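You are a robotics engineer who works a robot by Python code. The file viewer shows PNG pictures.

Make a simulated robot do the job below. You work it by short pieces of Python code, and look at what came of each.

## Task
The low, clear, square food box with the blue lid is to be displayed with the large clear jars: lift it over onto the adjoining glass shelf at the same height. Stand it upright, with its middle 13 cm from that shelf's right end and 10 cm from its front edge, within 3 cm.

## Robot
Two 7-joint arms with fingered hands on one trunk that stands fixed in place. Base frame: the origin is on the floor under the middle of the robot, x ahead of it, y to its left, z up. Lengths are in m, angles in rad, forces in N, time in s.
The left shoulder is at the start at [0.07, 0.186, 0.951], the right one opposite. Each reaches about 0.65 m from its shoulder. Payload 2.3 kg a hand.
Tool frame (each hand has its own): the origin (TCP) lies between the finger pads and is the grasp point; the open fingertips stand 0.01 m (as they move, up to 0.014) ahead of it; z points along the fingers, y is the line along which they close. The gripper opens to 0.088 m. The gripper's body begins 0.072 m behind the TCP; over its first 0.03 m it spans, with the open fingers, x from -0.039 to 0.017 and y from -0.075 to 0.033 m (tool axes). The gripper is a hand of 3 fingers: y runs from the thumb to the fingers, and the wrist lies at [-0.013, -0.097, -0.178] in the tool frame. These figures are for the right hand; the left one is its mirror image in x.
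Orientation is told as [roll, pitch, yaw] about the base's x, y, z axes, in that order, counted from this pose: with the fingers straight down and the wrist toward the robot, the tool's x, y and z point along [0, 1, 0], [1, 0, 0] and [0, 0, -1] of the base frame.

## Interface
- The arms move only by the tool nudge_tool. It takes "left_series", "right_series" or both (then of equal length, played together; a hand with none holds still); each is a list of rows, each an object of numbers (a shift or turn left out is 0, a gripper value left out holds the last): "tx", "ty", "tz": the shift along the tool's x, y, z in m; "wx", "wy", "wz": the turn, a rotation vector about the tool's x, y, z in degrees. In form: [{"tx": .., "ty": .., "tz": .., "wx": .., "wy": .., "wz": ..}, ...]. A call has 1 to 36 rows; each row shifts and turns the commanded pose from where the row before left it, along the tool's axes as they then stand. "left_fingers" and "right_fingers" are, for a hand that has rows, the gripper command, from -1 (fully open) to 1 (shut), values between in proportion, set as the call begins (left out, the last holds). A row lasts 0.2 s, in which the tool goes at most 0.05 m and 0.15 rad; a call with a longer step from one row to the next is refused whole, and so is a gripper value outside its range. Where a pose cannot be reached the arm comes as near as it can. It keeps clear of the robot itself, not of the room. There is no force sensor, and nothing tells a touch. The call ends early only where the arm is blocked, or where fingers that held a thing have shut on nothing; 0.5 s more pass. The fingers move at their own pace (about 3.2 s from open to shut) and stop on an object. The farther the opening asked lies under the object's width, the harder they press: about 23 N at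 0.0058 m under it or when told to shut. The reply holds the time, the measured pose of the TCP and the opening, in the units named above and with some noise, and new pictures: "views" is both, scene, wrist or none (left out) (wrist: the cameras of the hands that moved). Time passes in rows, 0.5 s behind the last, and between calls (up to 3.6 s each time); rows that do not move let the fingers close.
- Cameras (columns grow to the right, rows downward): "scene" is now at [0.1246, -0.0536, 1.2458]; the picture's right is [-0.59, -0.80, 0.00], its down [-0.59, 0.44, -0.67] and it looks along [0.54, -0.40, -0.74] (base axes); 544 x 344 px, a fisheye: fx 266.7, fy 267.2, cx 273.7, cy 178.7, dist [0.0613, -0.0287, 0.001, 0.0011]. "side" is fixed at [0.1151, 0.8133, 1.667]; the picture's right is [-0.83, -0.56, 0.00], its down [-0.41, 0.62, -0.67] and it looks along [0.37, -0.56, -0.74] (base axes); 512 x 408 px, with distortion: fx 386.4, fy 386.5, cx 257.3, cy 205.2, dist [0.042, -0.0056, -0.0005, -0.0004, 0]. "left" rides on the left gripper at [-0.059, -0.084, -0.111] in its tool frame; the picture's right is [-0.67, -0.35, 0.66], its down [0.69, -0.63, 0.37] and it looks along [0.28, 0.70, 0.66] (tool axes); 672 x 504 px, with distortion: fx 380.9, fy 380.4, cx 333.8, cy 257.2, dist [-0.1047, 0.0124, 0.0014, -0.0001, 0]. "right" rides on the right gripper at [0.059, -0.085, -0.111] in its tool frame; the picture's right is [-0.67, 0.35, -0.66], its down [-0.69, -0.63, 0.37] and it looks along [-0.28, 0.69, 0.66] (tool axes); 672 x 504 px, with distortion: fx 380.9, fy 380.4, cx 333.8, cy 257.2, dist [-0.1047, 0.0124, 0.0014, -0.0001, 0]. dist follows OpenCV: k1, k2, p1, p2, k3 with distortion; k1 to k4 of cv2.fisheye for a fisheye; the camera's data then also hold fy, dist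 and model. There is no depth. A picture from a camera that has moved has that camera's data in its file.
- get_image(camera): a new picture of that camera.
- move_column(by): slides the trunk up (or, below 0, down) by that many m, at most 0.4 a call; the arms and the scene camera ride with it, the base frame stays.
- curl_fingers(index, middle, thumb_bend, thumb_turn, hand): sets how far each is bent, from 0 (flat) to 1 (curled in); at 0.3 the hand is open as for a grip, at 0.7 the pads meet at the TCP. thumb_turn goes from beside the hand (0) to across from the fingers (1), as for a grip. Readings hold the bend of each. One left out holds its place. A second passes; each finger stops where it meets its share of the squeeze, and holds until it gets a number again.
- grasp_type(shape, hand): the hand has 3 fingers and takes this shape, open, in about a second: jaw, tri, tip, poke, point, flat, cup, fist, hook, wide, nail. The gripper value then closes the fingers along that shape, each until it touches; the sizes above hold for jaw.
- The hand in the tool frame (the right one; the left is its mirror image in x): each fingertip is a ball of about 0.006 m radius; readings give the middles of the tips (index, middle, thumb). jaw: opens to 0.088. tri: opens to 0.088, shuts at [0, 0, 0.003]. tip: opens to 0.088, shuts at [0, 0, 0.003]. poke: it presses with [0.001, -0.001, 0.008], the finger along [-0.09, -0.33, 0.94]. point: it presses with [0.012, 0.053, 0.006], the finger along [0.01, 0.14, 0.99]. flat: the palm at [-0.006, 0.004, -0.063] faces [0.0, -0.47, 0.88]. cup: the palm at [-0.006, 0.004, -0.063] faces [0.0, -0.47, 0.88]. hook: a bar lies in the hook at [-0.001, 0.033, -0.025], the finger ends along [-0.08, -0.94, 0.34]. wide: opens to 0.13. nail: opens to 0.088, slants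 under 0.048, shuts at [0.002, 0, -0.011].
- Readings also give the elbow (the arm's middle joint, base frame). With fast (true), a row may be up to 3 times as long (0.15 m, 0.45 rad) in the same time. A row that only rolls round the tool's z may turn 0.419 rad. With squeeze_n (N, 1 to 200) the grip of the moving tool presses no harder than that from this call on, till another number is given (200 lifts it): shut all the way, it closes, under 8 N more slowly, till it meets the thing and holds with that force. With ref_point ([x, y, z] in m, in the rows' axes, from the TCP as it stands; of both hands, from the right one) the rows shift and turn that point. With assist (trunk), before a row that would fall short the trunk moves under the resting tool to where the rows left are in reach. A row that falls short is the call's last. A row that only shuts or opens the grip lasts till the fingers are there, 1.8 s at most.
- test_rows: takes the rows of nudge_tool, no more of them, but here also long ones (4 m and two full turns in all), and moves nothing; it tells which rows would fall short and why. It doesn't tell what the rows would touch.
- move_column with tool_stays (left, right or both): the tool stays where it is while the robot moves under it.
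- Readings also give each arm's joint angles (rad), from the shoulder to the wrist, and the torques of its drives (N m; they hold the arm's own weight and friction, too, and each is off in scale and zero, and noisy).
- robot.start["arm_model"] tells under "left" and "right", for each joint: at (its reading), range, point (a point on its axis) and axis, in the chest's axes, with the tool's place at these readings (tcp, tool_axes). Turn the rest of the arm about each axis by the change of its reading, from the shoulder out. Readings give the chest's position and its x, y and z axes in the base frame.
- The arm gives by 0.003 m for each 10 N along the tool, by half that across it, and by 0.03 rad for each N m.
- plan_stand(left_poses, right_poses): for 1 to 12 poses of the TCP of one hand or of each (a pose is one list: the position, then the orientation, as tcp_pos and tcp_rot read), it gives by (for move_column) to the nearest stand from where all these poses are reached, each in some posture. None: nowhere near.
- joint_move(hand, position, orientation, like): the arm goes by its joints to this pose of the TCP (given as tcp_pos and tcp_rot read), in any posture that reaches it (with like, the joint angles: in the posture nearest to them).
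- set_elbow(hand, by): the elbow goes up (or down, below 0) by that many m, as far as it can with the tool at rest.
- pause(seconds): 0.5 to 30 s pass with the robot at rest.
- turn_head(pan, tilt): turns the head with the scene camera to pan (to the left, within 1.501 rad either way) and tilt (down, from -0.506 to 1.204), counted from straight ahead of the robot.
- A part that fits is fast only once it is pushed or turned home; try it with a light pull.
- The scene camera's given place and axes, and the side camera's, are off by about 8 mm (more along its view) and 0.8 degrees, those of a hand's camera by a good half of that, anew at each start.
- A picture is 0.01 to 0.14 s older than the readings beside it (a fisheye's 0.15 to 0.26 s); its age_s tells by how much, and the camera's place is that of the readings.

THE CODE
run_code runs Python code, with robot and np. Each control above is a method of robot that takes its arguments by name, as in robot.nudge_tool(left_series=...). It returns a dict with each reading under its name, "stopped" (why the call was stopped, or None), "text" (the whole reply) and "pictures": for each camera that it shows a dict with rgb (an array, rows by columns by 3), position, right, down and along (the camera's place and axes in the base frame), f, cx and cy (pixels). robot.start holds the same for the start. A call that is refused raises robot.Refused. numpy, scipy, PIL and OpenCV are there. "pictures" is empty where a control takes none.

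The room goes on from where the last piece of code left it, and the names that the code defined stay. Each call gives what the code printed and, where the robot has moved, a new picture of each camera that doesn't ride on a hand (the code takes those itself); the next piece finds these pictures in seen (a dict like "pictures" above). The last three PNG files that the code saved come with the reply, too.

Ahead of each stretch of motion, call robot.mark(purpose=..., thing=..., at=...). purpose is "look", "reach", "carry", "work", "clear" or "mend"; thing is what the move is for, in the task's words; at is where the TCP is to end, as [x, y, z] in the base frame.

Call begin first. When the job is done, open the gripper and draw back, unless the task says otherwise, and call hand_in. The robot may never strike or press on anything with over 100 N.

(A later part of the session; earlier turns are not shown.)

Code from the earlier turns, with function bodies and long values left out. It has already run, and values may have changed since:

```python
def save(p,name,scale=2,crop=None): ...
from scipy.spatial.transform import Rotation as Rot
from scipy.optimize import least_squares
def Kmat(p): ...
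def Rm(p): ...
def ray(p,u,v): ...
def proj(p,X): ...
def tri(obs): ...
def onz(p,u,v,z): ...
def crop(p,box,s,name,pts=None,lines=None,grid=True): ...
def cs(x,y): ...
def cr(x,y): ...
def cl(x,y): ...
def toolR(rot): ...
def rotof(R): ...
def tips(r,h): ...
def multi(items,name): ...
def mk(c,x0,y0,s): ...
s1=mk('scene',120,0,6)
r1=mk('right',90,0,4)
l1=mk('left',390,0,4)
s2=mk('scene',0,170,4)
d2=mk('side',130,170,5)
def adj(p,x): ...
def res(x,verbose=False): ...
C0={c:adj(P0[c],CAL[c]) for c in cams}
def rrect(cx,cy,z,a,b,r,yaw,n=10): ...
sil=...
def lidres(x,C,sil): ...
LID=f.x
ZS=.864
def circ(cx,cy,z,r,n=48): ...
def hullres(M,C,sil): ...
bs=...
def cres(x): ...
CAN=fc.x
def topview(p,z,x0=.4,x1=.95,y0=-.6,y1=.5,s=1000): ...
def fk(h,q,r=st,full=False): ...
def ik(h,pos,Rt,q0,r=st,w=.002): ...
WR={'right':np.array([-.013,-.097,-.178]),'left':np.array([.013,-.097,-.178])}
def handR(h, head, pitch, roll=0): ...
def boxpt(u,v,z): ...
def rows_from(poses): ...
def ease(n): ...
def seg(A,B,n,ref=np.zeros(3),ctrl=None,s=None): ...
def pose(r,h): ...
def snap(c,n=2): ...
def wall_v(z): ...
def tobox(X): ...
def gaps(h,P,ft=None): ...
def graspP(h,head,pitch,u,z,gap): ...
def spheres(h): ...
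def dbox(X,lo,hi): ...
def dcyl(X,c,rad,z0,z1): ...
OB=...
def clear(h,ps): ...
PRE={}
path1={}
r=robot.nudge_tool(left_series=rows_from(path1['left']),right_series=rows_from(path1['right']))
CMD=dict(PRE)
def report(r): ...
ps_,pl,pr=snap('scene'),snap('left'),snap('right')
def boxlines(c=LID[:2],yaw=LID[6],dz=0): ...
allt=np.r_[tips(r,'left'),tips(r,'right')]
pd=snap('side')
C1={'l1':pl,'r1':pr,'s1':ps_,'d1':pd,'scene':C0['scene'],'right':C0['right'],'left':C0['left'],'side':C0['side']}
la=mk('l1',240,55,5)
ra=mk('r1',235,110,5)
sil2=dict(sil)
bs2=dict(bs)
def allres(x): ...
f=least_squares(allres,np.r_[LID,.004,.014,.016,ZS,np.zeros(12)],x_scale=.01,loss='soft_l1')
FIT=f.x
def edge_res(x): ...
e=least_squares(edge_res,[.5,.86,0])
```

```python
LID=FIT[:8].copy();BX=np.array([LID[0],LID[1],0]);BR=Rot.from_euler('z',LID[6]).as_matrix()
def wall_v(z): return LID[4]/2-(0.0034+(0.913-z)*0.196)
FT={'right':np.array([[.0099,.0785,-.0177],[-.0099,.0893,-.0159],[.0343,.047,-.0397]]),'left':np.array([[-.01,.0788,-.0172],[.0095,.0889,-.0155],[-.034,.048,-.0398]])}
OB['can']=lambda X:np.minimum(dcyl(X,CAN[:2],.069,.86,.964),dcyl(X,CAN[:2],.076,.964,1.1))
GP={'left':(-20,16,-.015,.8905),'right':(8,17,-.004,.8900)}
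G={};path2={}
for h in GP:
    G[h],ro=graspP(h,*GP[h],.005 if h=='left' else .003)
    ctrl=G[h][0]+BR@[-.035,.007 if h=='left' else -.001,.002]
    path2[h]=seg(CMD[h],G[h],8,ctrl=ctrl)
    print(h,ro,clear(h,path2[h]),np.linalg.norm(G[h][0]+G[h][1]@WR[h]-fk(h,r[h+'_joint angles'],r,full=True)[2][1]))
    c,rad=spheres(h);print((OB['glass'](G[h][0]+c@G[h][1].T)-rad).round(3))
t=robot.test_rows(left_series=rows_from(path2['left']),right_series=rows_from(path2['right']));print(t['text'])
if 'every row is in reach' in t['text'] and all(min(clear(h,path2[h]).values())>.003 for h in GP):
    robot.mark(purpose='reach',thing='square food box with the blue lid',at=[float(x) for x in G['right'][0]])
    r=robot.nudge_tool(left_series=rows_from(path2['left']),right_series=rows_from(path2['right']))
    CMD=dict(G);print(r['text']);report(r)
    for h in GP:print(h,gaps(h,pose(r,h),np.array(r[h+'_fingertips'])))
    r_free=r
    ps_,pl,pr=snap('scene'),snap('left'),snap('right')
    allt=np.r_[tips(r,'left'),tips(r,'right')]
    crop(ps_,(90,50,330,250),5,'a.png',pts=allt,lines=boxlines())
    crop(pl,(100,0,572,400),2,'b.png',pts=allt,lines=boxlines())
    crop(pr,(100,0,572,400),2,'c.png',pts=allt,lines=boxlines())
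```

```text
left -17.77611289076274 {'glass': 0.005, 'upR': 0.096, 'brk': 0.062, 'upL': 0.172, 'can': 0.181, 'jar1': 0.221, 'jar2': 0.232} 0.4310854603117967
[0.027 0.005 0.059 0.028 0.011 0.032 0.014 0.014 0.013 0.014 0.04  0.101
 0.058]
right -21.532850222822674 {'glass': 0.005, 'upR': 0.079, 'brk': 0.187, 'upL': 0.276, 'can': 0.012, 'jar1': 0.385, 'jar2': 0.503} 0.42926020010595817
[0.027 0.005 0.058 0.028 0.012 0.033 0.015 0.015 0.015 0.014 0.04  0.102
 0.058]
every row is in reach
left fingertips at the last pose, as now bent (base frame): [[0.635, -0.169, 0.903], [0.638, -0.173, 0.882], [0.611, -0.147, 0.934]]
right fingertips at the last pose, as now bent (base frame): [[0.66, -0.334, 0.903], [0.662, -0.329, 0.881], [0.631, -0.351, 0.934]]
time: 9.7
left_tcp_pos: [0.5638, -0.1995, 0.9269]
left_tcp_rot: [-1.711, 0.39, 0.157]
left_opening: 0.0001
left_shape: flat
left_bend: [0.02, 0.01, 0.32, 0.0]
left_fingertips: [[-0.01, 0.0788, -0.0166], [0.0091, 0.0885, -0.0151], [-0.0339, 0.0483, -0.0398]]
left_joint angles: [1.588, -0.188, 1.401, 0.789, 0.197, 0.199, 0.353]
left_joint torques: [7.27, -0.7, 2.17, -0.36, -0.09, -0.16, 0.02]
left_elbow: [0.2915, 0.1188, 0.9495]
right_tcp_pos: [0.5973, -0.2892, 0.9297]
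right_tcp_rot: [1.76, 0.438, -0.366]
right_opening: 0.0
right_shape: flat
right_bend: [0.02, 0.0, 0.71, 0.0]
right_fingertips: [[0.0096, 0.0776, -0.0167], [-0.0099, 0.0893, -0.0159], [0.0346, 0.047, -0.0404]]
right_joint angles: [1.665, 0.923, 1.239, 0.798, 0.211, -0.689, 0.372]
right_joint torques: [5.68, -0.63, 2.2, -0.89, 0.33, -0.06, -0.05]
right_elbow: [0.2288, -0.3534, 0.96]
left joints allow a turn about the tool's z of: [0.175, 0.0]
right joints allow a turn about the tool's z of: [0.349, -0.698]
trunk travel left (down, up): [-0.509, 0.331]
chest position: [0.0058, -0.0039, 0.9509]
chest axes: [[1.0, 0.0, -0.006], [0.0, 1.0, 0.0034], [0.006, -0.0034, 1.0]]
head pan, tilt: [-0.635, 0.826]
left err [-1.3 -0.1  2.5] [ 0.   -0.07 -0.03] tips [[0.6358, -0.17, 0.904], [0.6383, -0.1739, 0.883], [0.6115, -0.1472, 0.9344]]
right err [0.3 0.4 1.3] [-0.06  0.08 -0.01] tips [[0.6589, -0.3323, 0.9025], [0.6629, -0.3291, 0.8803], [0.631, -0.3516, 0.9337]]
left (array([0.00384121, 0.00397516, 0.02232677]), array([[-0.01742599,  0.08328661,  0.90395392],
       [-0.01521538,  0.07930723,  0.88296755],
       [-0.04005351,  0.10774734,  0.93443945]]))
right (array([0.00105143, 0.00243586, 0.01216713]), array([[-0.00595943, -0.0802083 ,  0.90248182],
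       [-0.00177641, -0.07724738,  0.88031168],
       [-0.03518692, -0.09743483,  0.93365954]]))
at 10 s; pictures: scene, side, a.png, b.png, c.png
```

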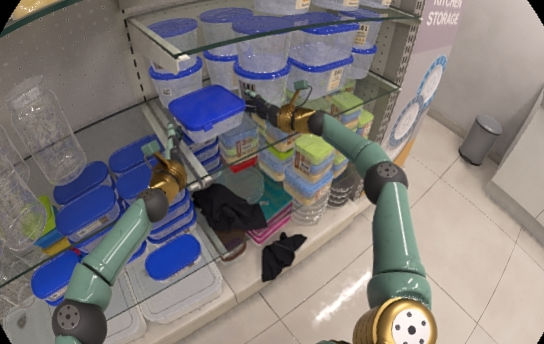

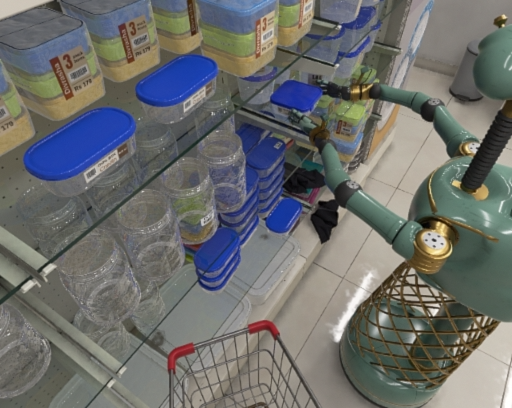

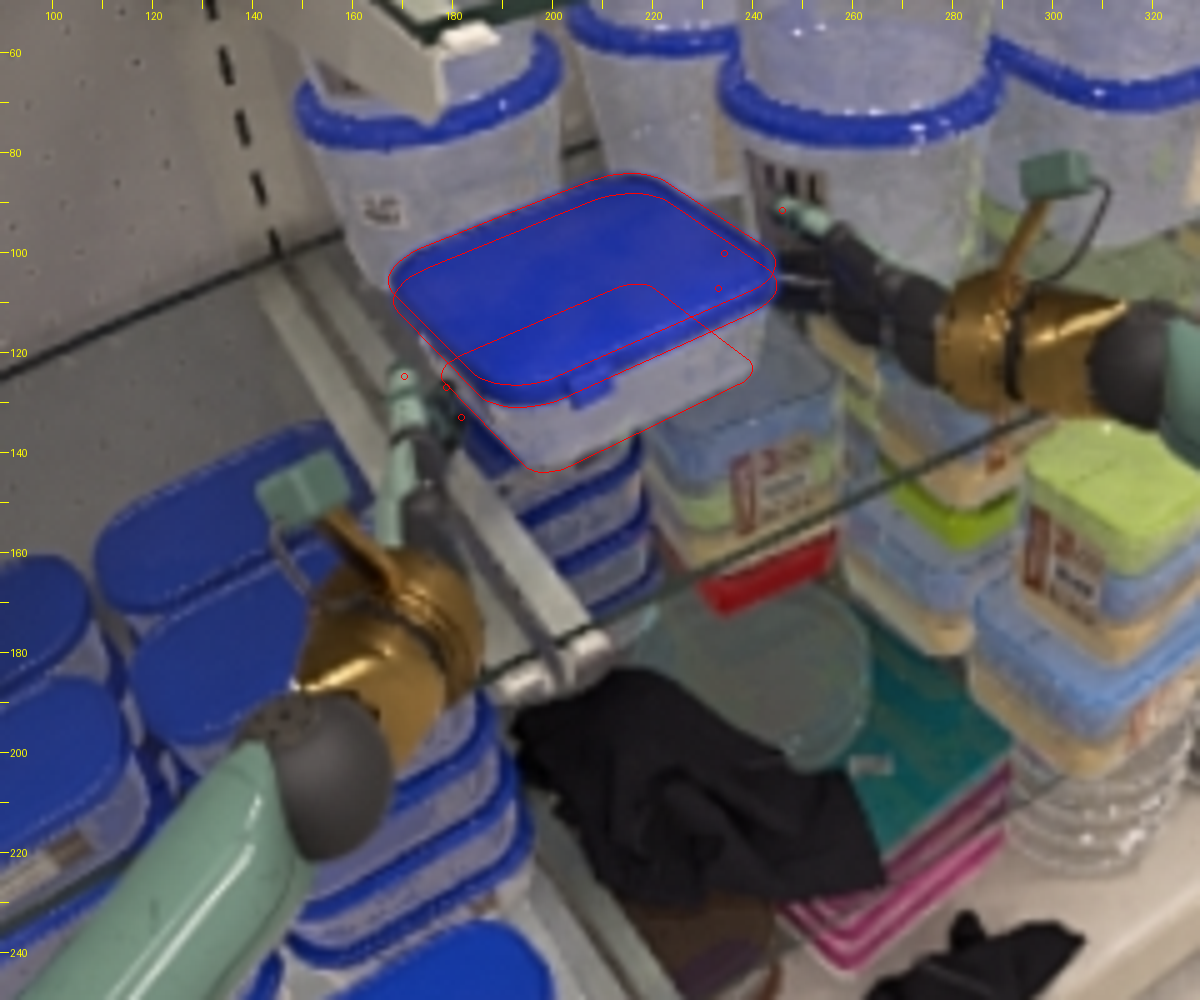

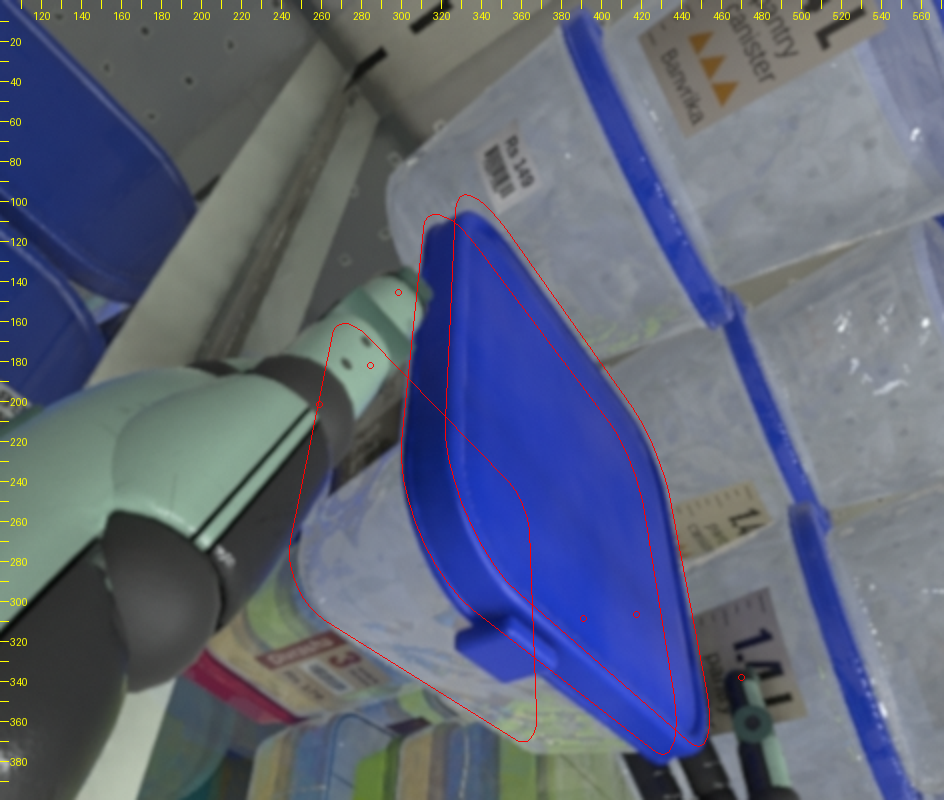

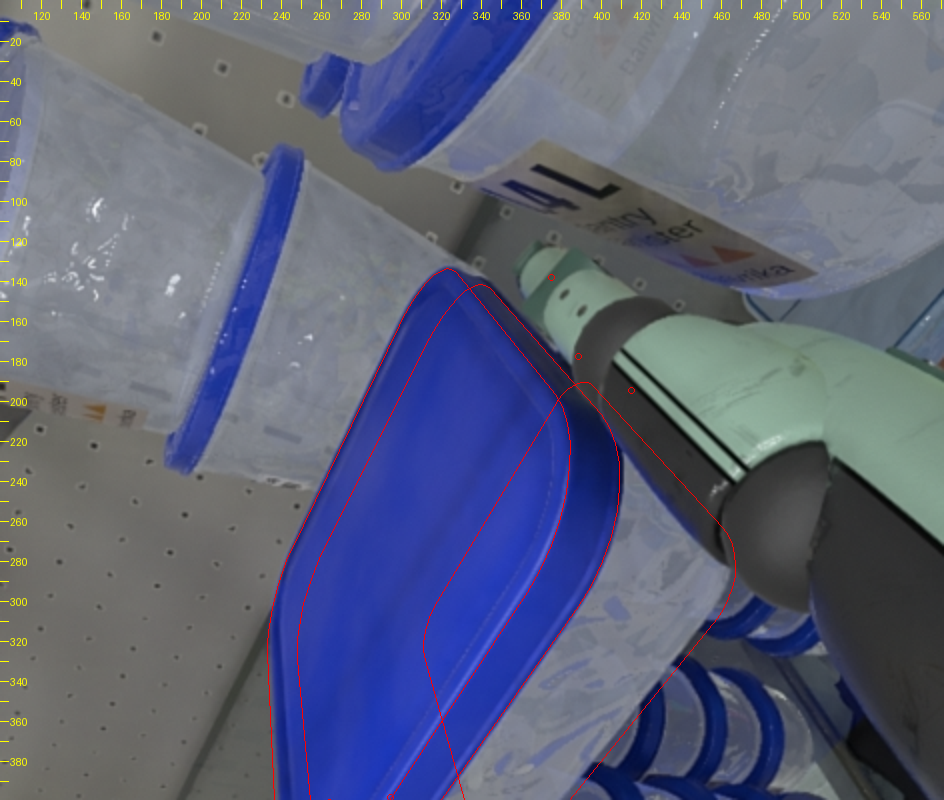

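```python
def go(T,n,**kw):
    P={h:seg(CMD[h],T[h],n) for h in T}
    r=robot.nudge_tool(**{h+'_series':rows_from(P[h]) for h in P},**kw)
    if r['stopped']:print('STOPPED',r['stopped'])
    CMD.update(T);return r
vb=BR[:,1]
T={'left':(CMD['left'][0]-vb*.0095,CMD['left'][1]),'right':(CMD['right'][0]+vb*.0075,CMD['right'][1])}
robot.mark(purpose='reach',thing='square food box with the blue lid',at=[float(x) for x in T['right'][0]])
r=go(T,4)
print(r['text']);report(r)
def force(r,r0,h):
    q=np.array(r[h+'_joint angles']);c=FT[h][:2].mean(0);J=[]
    for i in range(7):
        dq=np.zeros(7);dq[i]=1e-4;p1,R1=fk(h,q+dq,r);p0,R0_=fk(h,q,r);J.append((p1+R1@c-p0-R0_@c)/1e-4)
    dt=np.array(r[h+'_joint torques'])-np.array(r0[h+'_joint torques'])
    return np.linalg.lstsq(np.array(J),dt,rcond=.15)[0].round(1),dt.round(2),np.array(J)[:,1].round(2)
for h in GP:print(h,gaps(h,pose(r,h),np.array(r[h+'_fingertips']))[0],force(r,r_free,h))
def look(lines):
    global ps_,pl,pr
    ps_,pl,pr=snap('scene'),snap('left'),snap('right')
    allt=np.r_[tips(r,'left'),tips(r,'right')]
    crop(ps_,(40,50,330,270),4,'a.png',pts=allt,lines=lines)
    multi([(pl,(200,50,520,480),2,allt),(pr,(180,50,520,480),2,allt)],'b.png')
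look(boxlines())
```

```text
time: 11.0
left_tcp_pos: [0.5649, -0.2077, 0.9263]
left_tcp_rot: [-1.709, 0.39, 0.159]
left_opening: 0.0001
left_shape: flat
left_bend: [0.0, 0.0, 0.32, 0.0]
left_fingertips: [[-0.0099, 0.0789, -0.0193], [0.0092, 0.0895, -0.018], [-0.0339, 0.0483, -0.0398]]
left_joint angles: [1.593, -0.258, 1.368, 0.686, 0.234, 0.168, 0.354]
left_joint torques: [7.94, -1.58, 2.08, 0.43, -0.08, -0.74, 0.04]
left_elbow: [0.2872, 0.1064, 0.9518]
right_tcp_pos: [0.5973, -0.2832, 0.9315]
right_tcp_rot: [1.761, 0.436, -0.373]
right_opening: 0.0
right_shape: flat
right_bend: [0.0, 0.0, 0.71, 0.0]
right_fingertips: [[0.0104, 0.0793, -0.0195], [-0.0084, 0.0905, -0.0176], [0.0346, 0.047, -0.0404]]
right_joint angles: [1.677, 0.942, 1.237, 0.866, 0.211, -0.635, 0.365]
right_joint torques: [6.21, -2.37, 2.54, 0.47, 0.27, -0.42, -0.1]
right_elbow: [0.2227, -0.3592, 0.9606]
left joints allow a turn about the tool's z of: [0.0, 0.0]
right joints allow a turn about the tool's z of: [0.349, -0.873]
trunk travel left (down, up): [-0.509, 0.331]
chest position: [0.006, -0.0041, 0.9508]
chest axes: [[1.0, 0.0001, -0.0062], [0.0, 1.0, 0.0036], [0.0062, -0.0036, 1.0]]
head pan, tilt: [-0.635, 0.826]
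left err [-0.9  1.2  1.9] [ 0.11 -0.06  0.04] tips [[0.6364, -0.1755, 0.9029], [0.6397, -0.1789, 0.8816], [0.6126, -0.1554, 0.9339]]
right err [ 0.9 -1.1  3.1] [-0.05 -0.04 -0.43] tips [[0.6591, -0.3301, 0.9039], [0.6634, -0.3259, 0.8828], [0.6305, -0.3458, 0.9355]]
left [-0.00143572 -0.00091729  0.01422058] (array([-0.8, -1.3,  0.9]), array([ 0.67, -0.88, -0.09,  0.79,  0.01, -0.58,  0.02]), array([-0.  ,  0.56, -0.07, -0.34,  0.  ,  0.21, -0.  ]))
right [-0.00145531 -0.00112923  0.00603106] (array([1. , 2.9, 0.6]), array([ 0.53, -1.74,  0.34,  1.36, -0.06, -0.36, -0.05]), array([-0.  , -0.58,  0.07,  0.43,  0.  , -0.23,  0.01]))
at 11 s; pictures: scene, side, a.png, b.png
```

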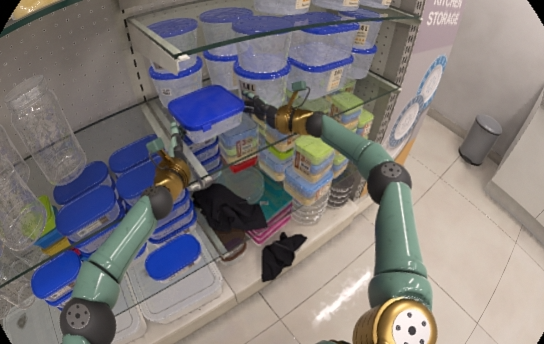

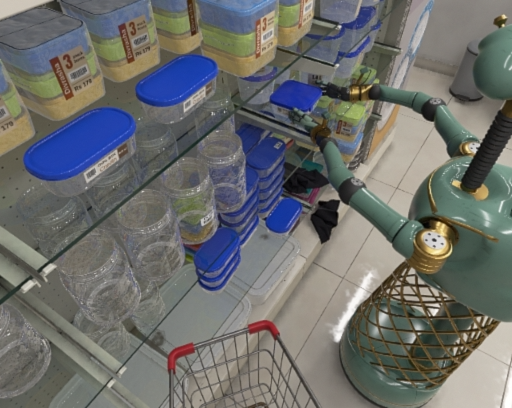

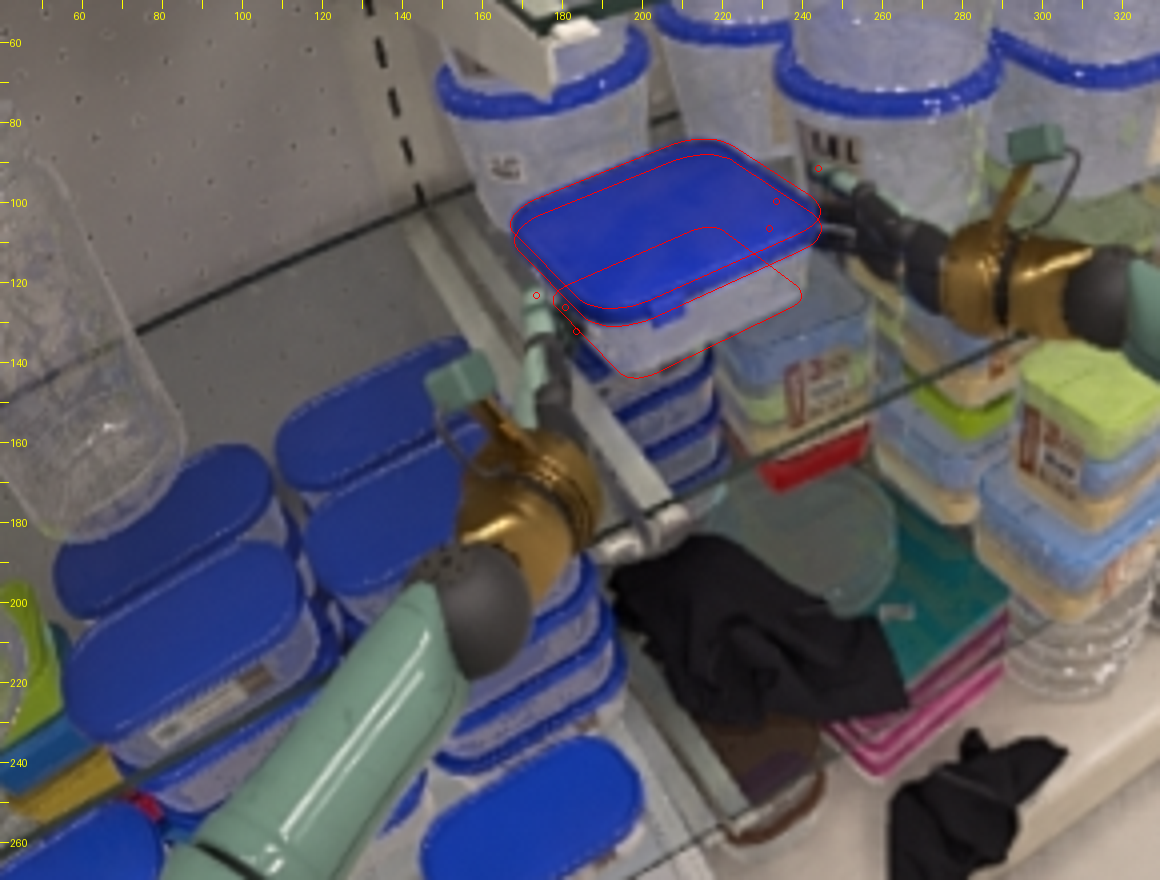

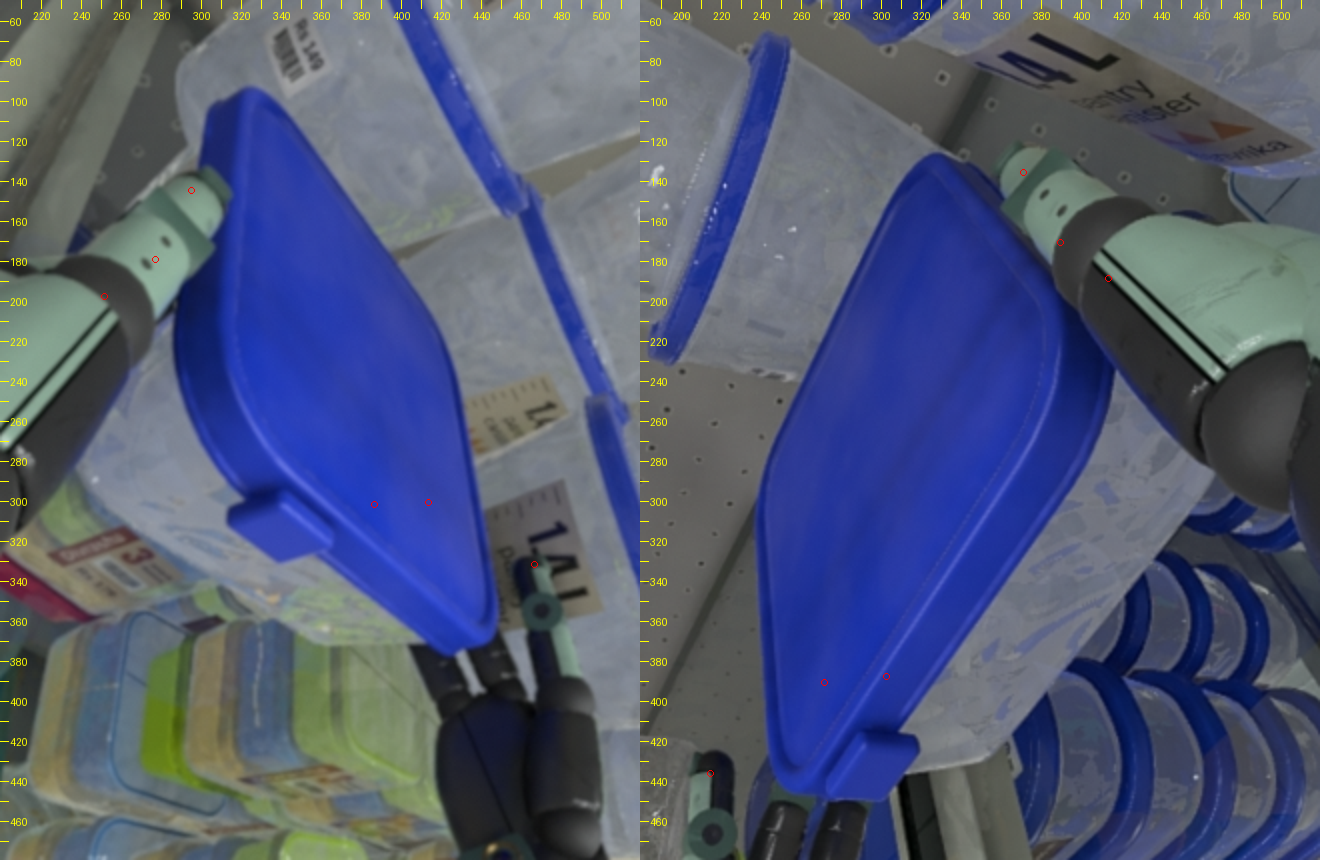

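```python
T={'left':(CMD['left'][0]-vb*.003,CMD['left'][1]),'right':(CMD['right'][0]+vb*.005,CMD['right'][1])}
r=go(T,3)
print(r['text']);report(r)
for h in GP:print(h,gaps(h,pose(r,h),np.array(r[h+'_fingertips']))[0],force(r,r_free,h))
look(boxlines())
```

```text
time: 12.6
left_tcp_pos: [0.5665, -0.2101, 0.926]
left_tcp_rot: [-1.711, 0.389, 0.171]
left_opening: 0.0001
left_shape: flat
left_bend: [0.0, 0.0, 0.32, 0.0]
left_fingertips: [[-0.0097, 0.0798, -0.0213], [0.0091, 0.0908, -0.0186], [-0.0339, 0.0483, -0.0398]]
left_joint angles: [1.59, -0.281, 1.368, 0.653, 0.234, 0.169, 0.354]
left_joint torques: [7.19, -2.85, 2.2, 1.5, -0.09, -1.63, 0.03]
left_elbow: [0.2838, 0.0994, 0.9518]
right_tcp_pos: [0.5973, -0.2789, 0.9304]
right_tcp_rot: [1.749, 0.432, -0.38]
right_opening: 0.0
right_shape: flat
right_bend: [0.0, 0.0, 0.71, 0.0]
right_fingertips: [[0.0099, 0.0808, -0.0212], [-0.0073, 0.0904, -0.0187], [0.0346, 0.047, -0.0404]]
right_joint angles: [1.686, 0.955, 1.236, 0.915, 0.208, -0.593, 0.356]
right_joint torques: [5.9, -3.45, 2.77, 2.44, 0.27, -0.97, -0.04]
right_elbow: [0.2199, -0.3597, 0.9603]
left joints allow a turn about the tool's z of: [0.0, 0.0]
right joints allow a turn about the tool's z of: [0.349, -0.873]
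trunk travel left (down, up): [-0.509, 0.331]
chest position: [0.006, -0.004, 0.9508]
chest axes: [[1.0, 0.0001, -0.0062], [-0.0001, 1.0, 0.0035], [0.0062, -0.0035, 1.0]]
head pan, tilt: [-0.635, 0.826]
left err [0.5 1.8 1.6] [ 0.01 -0.13  0.77] tips [[0.6379, -0.175, 0.9019], [0.642, -0.1797, 0.8808], [0.6135, -0.1572, 0.9336]]
right err [ 1.2 -1.8  2. ] [-0.72 -0.03 -0.54] tips [[0.6594, -0.3281, 0.902], [0.6631, -0.3236, 0.883], [0.6304, -0.3415, 0.9351]]
left [-0.00083449 -0.00165814  0.01244038] (array([-2.1, -3. , -0.1]), array([-0.08, -2.15,  0.03,  1.86,  0.  , -1.47,  0.01]), array([-0.  ,  0.56, -0.06, -0.34,  0.  ,  0.21, -0.  ]))
right [-0.00306395 -0.00350852  0.0018223 ] (array([-3.1,  6. ,  0.6]), array([ 0.22, -2.82,  0.57,  3.33, -0.06, -0.91,  0.01]), array([-0.  , -0.57,  0.07,  0.43,  0.  , -0.23,  0.  ]))
at 13 s; pictures: scene, side, a.png, b.png
```

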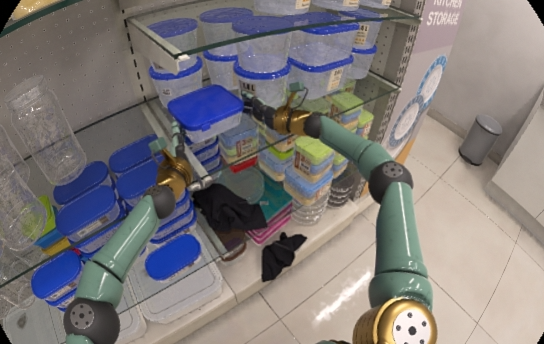

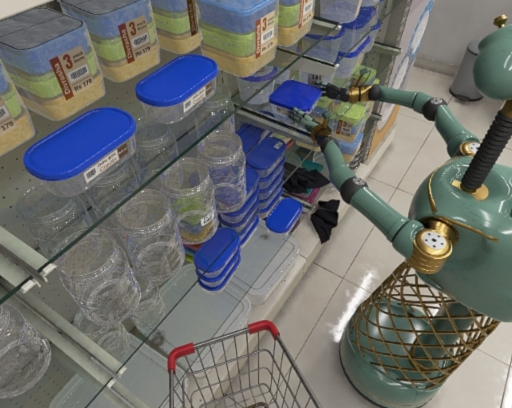

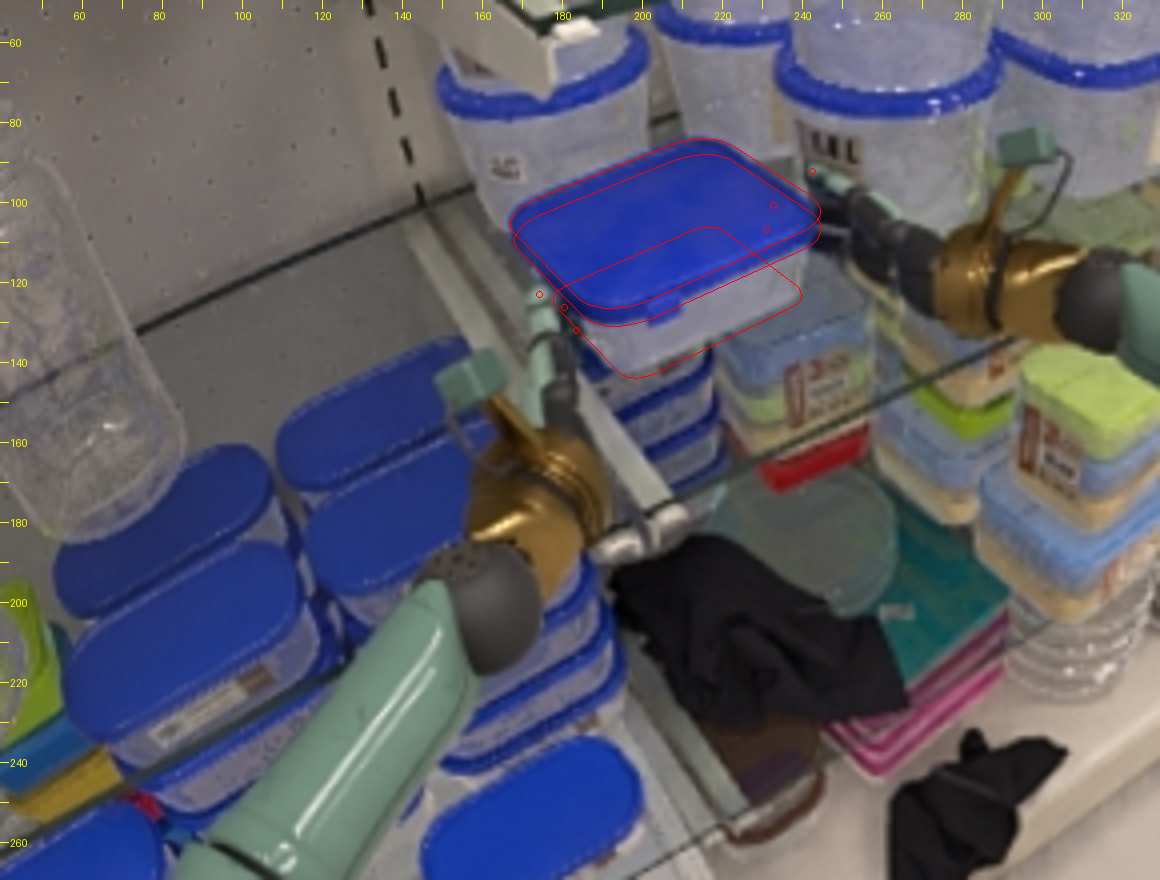

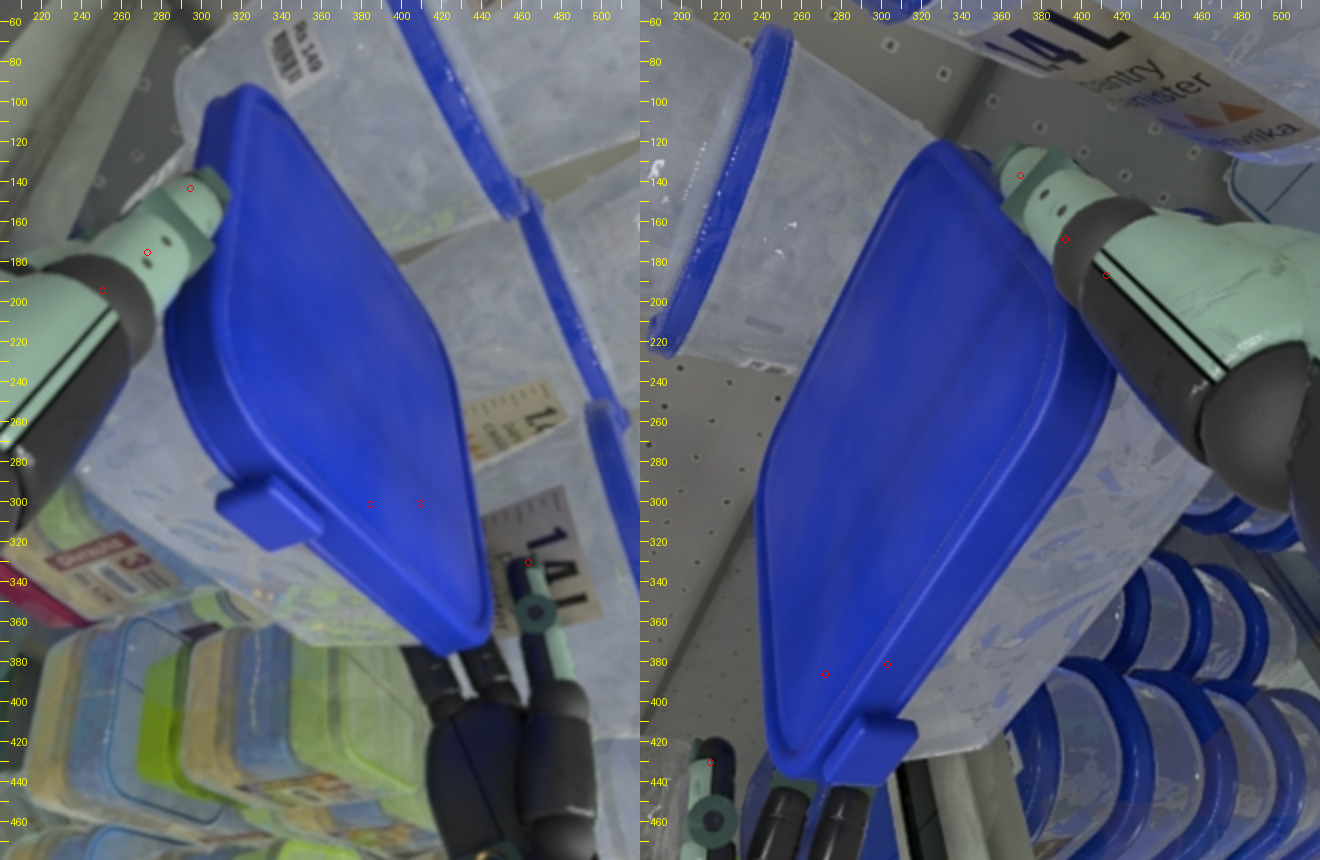

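```python
r_grip=r;CG=dict(CMD);pics_grip={'scene':ps_,'left':pl,'right':pr}
c0=np.array([LID[0],LID[1]+.001,.893]);goal=np.array([.600,-.016,.893])
def both(d,yaw=0,sq=0):
    Rz=Rot.from_euler('z',yaw,degrees=True).as_matrix()
    return {h:(c0+d+Rz@(CG[h][0]+(-1 if h=='left' else 1)*vb*sq-c0),Rz@CG[h][1]) for h in CG}
lift=np.array([-.008,.006,.035])
def plan(yawf):
    W=[both(lift*s,0,.001*min(1,3*s)) for s in ease(6)]
    dd=goal-c0
    for s in ease(22)[1:]:
        W.append(both(np.r_[(lift+(dd-lift)*s)[:2],.035-.02*s**4],yawf*s,.001))
    return W
for yawf in [0,-4]:
    W=plan(yawf)
    print(robot.test_rows(**{h+'_series':rows_from([w[h] for w in W]) for h in CG})['text'])
    for h in CG:
        q=np.array(r[h+'_joint angles'])
        for i,w in enumerate(W):
            q,e=ik(h,*w[h],q,r)
            if i%2==0:print('  ',h,i,q.round(2),round(e,4),fk(h,q,r,full=True)[2][3].round(3))
        print(clear(h,[w[h] for w in W]))
```

```text
every row is in reach
left fingertips at the last pose, as now bent (base frame): [[0.578, 0.056, 0.916], [0.581, 0.052, 0.895], [0.553, 0.075, 0.948]]
right fingertips at the last pose, as now bent (base frame): [[0.599, -0.089, 0.916], [0.603, -0.084, 0.896], [0.57, -0.103, 0.948]]
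   left 0 [ 1.59 -0.33  1.32  0.54  0.27  0.09  0.36] 0.0 [0.281 0.088 0.947]
   left 2 [ 1.63 -0.3   1.29  0.61  0.31  0.12  0.38] 0.0 [0.284 0.094 0.957]
   left 4 [ 1.7  -0.27  1.26  0.7   0.37  0.16  0.39] 0.0 [0.286 0.102 0.97 ]
   left 6 [ 1.74 -0.25  1.24  0.75  0.41  0.18  0.39] 0.0 [0.287 0.107 0.979]
   left 8 [ 1.74 -0.15  1.3   0.89  0.34  0.23  0.4 ] 0.0 [0.293 0.127 0.981]
   left 10 [ 1.73 -0.04  1.34  1.04  0.29  0.29  0.4 ] 0.0 [0.298 0.152 0.982]
   left 12 [1.73 0.07 1.36 1.19 0.25 0.32 0.41] 0.0 [0.3   0.177 0.983]
   left 14 [1.74 0.19 1.37 1.33 0.23 0.35 0.41] 0.0 [0.299 0.204 0.983]
   left 16 [1.74 0.3  1.38 1.46 0.2  0.36 0.41] 0.0 [0.295 0.231 0.983]
   left 18 [1.74 0.42 1.38 1.57 0.19 0.36 0.41] 0.0 [0.288 0.256 0.982]
   left 20 [1.74 0.53 1.38 1.65 0.17 0.34 0.4 ] 0.0 [0.279 0.279 0.98 ]
   left 22 [1.73 0.63 1.38 1.72 0.15 0.31 0.39] 0.0 [0.269 0.3   0.977]
   left 24 [1.72 0.72 1.38 1.77 0.13 0.28 0.39] 0.0 [0.258 0.317 0.974]
   left 26 [1.7  0.79 1.38 1.81 0.11 0.24 0.38] 0.0 [0.248 0.33  0.969]
   left 28 [1.69 0.84 1.38 1.83 0.1  0.21 0.37] 0.0 [0.241 0.339 0.966]
{'glass': 0.005, 'upR': 0.063, 'brk': 0.032, 'upL': 0.139, 'can': 0.168, 'jar1': 0.099, 'jar2': 0.103}
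   right 0 [ 1.66  0.92  1.25  0.85  0.22 -0.64  0.36] 0.0 [ 0.228 -0.357  0.956]
   right 2 [ 1.71  0.94  1.22  0.9   0.2  -0.61  0.39] 0.0 [ 0.224 -0.36   0.962]
   right 4 [ 1.77  0.96  1.19  0.96  0.17 -0.58  0.44] 0.0 [ 0.219 -0.364  0.971]
   right 6 [ 1.82  0.97  1.16  0.99  0.15 -0.56  0.48] 0.0 [ 0.216 -0.366  0.977]
   right 8 [ 1.84  1.    1.16  1.09  0.14 -0.49  0.48] 0.0 [ 0.212 -0.369  0.978]
   right 10 [ 1.86  1.02  1.16  1.21  0.14 -0.39  0.48] 0.0 [ 0.208 -0.371  0.98 ]
   right 12 [ 1.87  1.03  1.16  1.33  0.14 -0.28  0.48] 0.0 [ 0.206 -0.373  0.981]
   right 14 [ 1.88  1.03  1.17  1.44  0.14 -0.17  0.47] 0.0 [ 0.205 -0.373  0.982]
   right 16 [ 1.87  1.01  1.19  1.55  0.14 -0.05  0.47] 0.0 [ 0.208 -0.371  0.983]
   right 18 [1.85 0.99 1.22 1.64 0.14 0.07 0.47] 0.0 [ 0.213 -0.367  0.982]
   right 20 [1.83 0.95 1.26 1.71 0.13 0.18 0.48] 0.0 [ 0.22  -0.362  0.981]
   right 22 [1.8  0.91 1.29 1.76 0.11 0.28 0.5 ] 0.0 [ 0.228 -0.355  0.979]
   right 24 [1.77 0.86 1.32 1.8  0.09 0.37 0.51] 0.0 [ 0.236 -0.347  0.976]
   right 26 [1.74 0.82 1.34 1.82 0.07 0.44 0.53] 0.0 [ 0.244 -0.339  0.973]
   right 28 [1.72 0.78 1.35 1.84 0.05 0.49 0.54] 0.0 [ 0.25  -0.333  0.971]
{'glass': 0.005, 'upR': 0.047, 'brk': 0.03, 'upL': 0.152, 'can': 0.023, 'jar1': 0.171, 'jar2': 0.254}
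every row is in reach
left fingertips at the last pose, as now bent (base frame): [[0.584, 0.058, 0.916], [0.586, 0.053, 0.895], [0.559, 0.078, 0.948]]
right fingertips at the last pose, as now bent (base frame): [[0.594, -0.089, 0.915], [0.599, -0.084, 0.896], [0.564, -0.101, 0.948]]
   left 0 [ 1.59 -0.33  1.32  0.54  0.27  0.09  0.36] 0.0 [0.281 0.088 0.947]
   left 2 [ 1.63 -0.3   1.29  0.61  0.31  0.12  0.38] 0.0 [0.284 0.094 0.957]
   left 4 [ 1.7  -0.27  1.26  0.7   0.37  0.16  0.39] 0.0 [0.286 0.102 0.97 ]
   left 6 [ 1.74 -0.25  1.24  0.75  0.41  0.18  0.39] 0.0 [0.287 0.107 0.979]
   left 8 [ 1.74 -0.15  1.3   0.89  0.34  0.23  0.4 ] 0.0 [0.293 0.128 0.981]
   left 10 [ 1.73 -0.04  1.34  1.04  0.29  0.27  0.4 ] 0.0 [0.298 0.152 0.982]
   left 12 [1.73 0.08 1.36 1.18 0.26 0.29 0.4 ] 0.0 [0.3   0.179 0.982]
   left 14 [1.73 0.2  1.37 1.32 0.23 0.3  0.4 ] 0.0 [0.299 0.206 0.983]
   left 16 [1.73 0.32 1.38 1.43 0.21 0.29 0.39] 0.0 [0.294 0.233 0.982]
   left 18 [1.74 0.43 1.38 1.53 0.2  0.27 0.39] 0.0 [0.287 0.259 0.982]
   left 20 [1.73 0.54 1.37 1.61 0.18 0.23 0.38] 0.0 [0.278 0.282 0.98 ]
   left 22 [1.73 0.64 1.37 1.66 0.17 0.18 0.37] 0.0 [0.267 0.302 0.977]
   left 24 [1.72 0.73 1.37 1.7  0.15 0.13 0.36] 0.0 [0.257 0.319 0.974]
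   left 26 [1.71 0.8  1.37 1.73 0.14 0.08 0.35] 0.0 [0.247 0.332 0.97 ]
   left 28 [1.69 0.85 1.37 1.74 0.13 0.05 0.34] 0.0 [0.24  0.34  0.966]
{'glass': 0.005, 'upR': 0.063, 'brk': 0.032, 'upL': 0.139, 'can': 0.168, 'jar1': 0.095, 'jar2': 0.093}
   right 0 [ 1.66  0.92  1.25  0.85  0.22 -0.64  0.36] 0.0 [ 0.228 -0.357  0.956]
   right 2 [ 1.71  0.94  1.22  0.9   0.2  -0.61  0.39] 0.0 [ 0.224 -0.36   0.962]
   right 4 [ 1.77  0.96  1.19  0.96  0.17 -0.58  0.44] 0.0 [ 0.219 -0.364  0.971]
   right 6 [ 1.82  0.97  1.16  0.99  0.15 -0.56  0.48] 0.0 [ 0.216 -0.366  0.977]
   right 8 [ 1.84  1.    1.16  1.1   0.14 -0.48  0.48] 0.0 [ 0.211 -0.369  0.978]
   right 10 [ 1.86  1.02  1.16  1.23  0.14 -0.37  0.48] 0.0 [ 0.207 -0.372  0.98 ]
   right 12 [ 1.88  1.03  1.16  1.36  0.14 -0.24  0.48] 0.0 [ 0.204 -0.374  0.982]
   right 14 [ 1.88  1.03  1.17  1.48  0.14 -0.11  0.48] 0.0 [ 0.204 -0.374  0.983]
   right 16 [1.88 1.02 1.19 1.59 0.14 0.02 0.48] 0.0 [ 0.207 -0.372  0.983]
   right 18 [1.86 0.99 1.23 1.69 0.13 0.15 0.49] 0.0 [ 0.213 -0.367  0.983]
   right 20 [1.83 0.95 1.26 1.76 0.12 0.28 0.5 ] 0.0 [ 0.221 -0.361  0.982]
   right 22 [1.81 0.89 1.28 1.82 0.1  0.4  0.52] 0.0 [ 0.23  -0.353  0.981]
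   right 24 [1.78 0.84 1.3  1.85 0.09 0.5  0.54] 0.0 [ 0.24  -0.343  0.979]
   right 26 [1.76 0.78 1.32 1.87 0.07 0.58 0.56] 0.0 [ 0.248 -0.334  0.977]
   right 28 [1.74 0.74 1.33 1.89 0.06 0.64 0.57] 0.0 [ 0.255 -0.326  0.975]
{'glass': 0.005, 'upR': 0.047, 'brk': 0.032, 'upL': 0.152, 'can': 0.023, 'jar1': 0.173, 'jar2': 0.254}
at 13 s; pictures: scene, side
```

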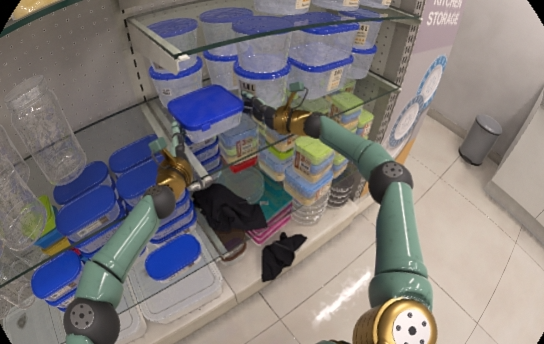

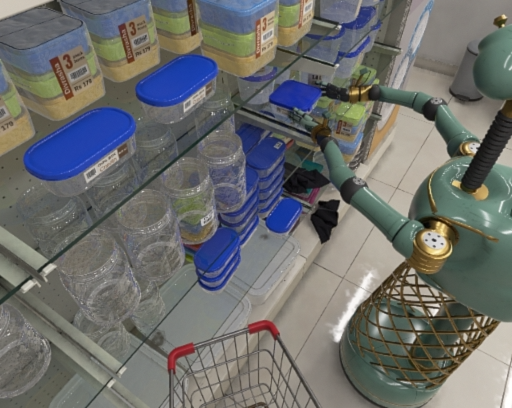

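```python
W=plan(-2)
robot.mark(purpose='carry',thing='square food box with the blue lid',at=[float(x) for x in both(goal-c0,-2)['right'][0]])
def run(Wl):
    r=robot.nudge_tool(**{h+'_series':rows_from([CMD[h]]+[w[h] for w in Wl]) for h in CG})
    if r['stopped']:print('STOPPED',r['stopped'])
    CMD.update(Wl[-1]);return r
r=run(W[1:7])
print(r['text']);report(r)
look(boxlines(c0[:2]+lift[:2],LID[6],lift[2]))
pd=snap('side');crop(pd,(245,55,355,145),9,'c.png',lines=boxlines(c0[:2]+lift[:2],LID[6],lift[2]))
```

```text
time: 14.4
left_tcp_pos: [0.5576, -0.203, 0.9605]
left_tcp_rot: [-1.706, 0.391, 0.179]
left_opening: 0.0001
left_shape: flat
left_bend: [0.0, 0.0, 0.32, 0.0]
left_fingertips: [[-0.0097, 0.0798, -0.0213], [0.0077, 0.0897, -0.0174], [-0.0339, 0.0483, -0.0398]]
left_joint angles: [1.747, -0.195, 1.292, 0.859, 0.374, 0.264, 0.386]
left_joint torques: [7.75, -2.53, 3.38, 1.53, -0.23, -2.06, 0.04]
left_elbow: [0.2852, 0.1226, 0.9838]
right_tcp_pos: [0.5881, -0.2727, 0.9646]
right_tcp_rot: [1.745, 0.431, -0.391]
right_opening: 0.0
right_shape: flat
right_bend: [0.0, 0.0, 0.71, 0.0]
right_fingertips: [[0.0099, 0.0808, -0.0212], [-0.0094, 0.0902, -0.0165], [0.0346, 0.047, -0.0404]]
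right_joint angles: [1.861, 1.005, 1.138, 1.054, 0.127, -0.517, 0.485]
right_joint torques: [5.97, -5.87, 3.4, 3.59, 0.45, -1.4, 0.0]
right_elbow: [0.2073, -0.3666, 0.9833]
left joints allow a turn about the tool's z of: [0.175, 0.0]
right joints allow a turn about the tool's z of: [0.524, -1.047]
trunk travel left (down, up): [-0.509, 0.331]
chest position: [0.0059, -0.0041, 0.9508]
chest axes: [[1.0, 0.0, -0.0062], [0.0, 1.0, 0.0035], [0.0062, -0.0035, 1.0]]
head pan, tilt: [-0.635, 0.826]
left err [-0.5  3.9  1.1] [0.26 0.03 1.12] tips [[0.6287, -0.1674, 0.9363], [0.6326, -0.173, 0.9171], [0.6043, -0.1498, 0.9682]]
right err [ 0.1 -2.6  1.2] [-0.93 -0.   -1.08] tips [[0.6497, -0.3225, 0.9364], [0.6536, -0.3155, 0.9159], [0.6206, -0.3356, 0.9696]]
at 14 s; pictures: scene, side, a.png, b.png, c.png
```

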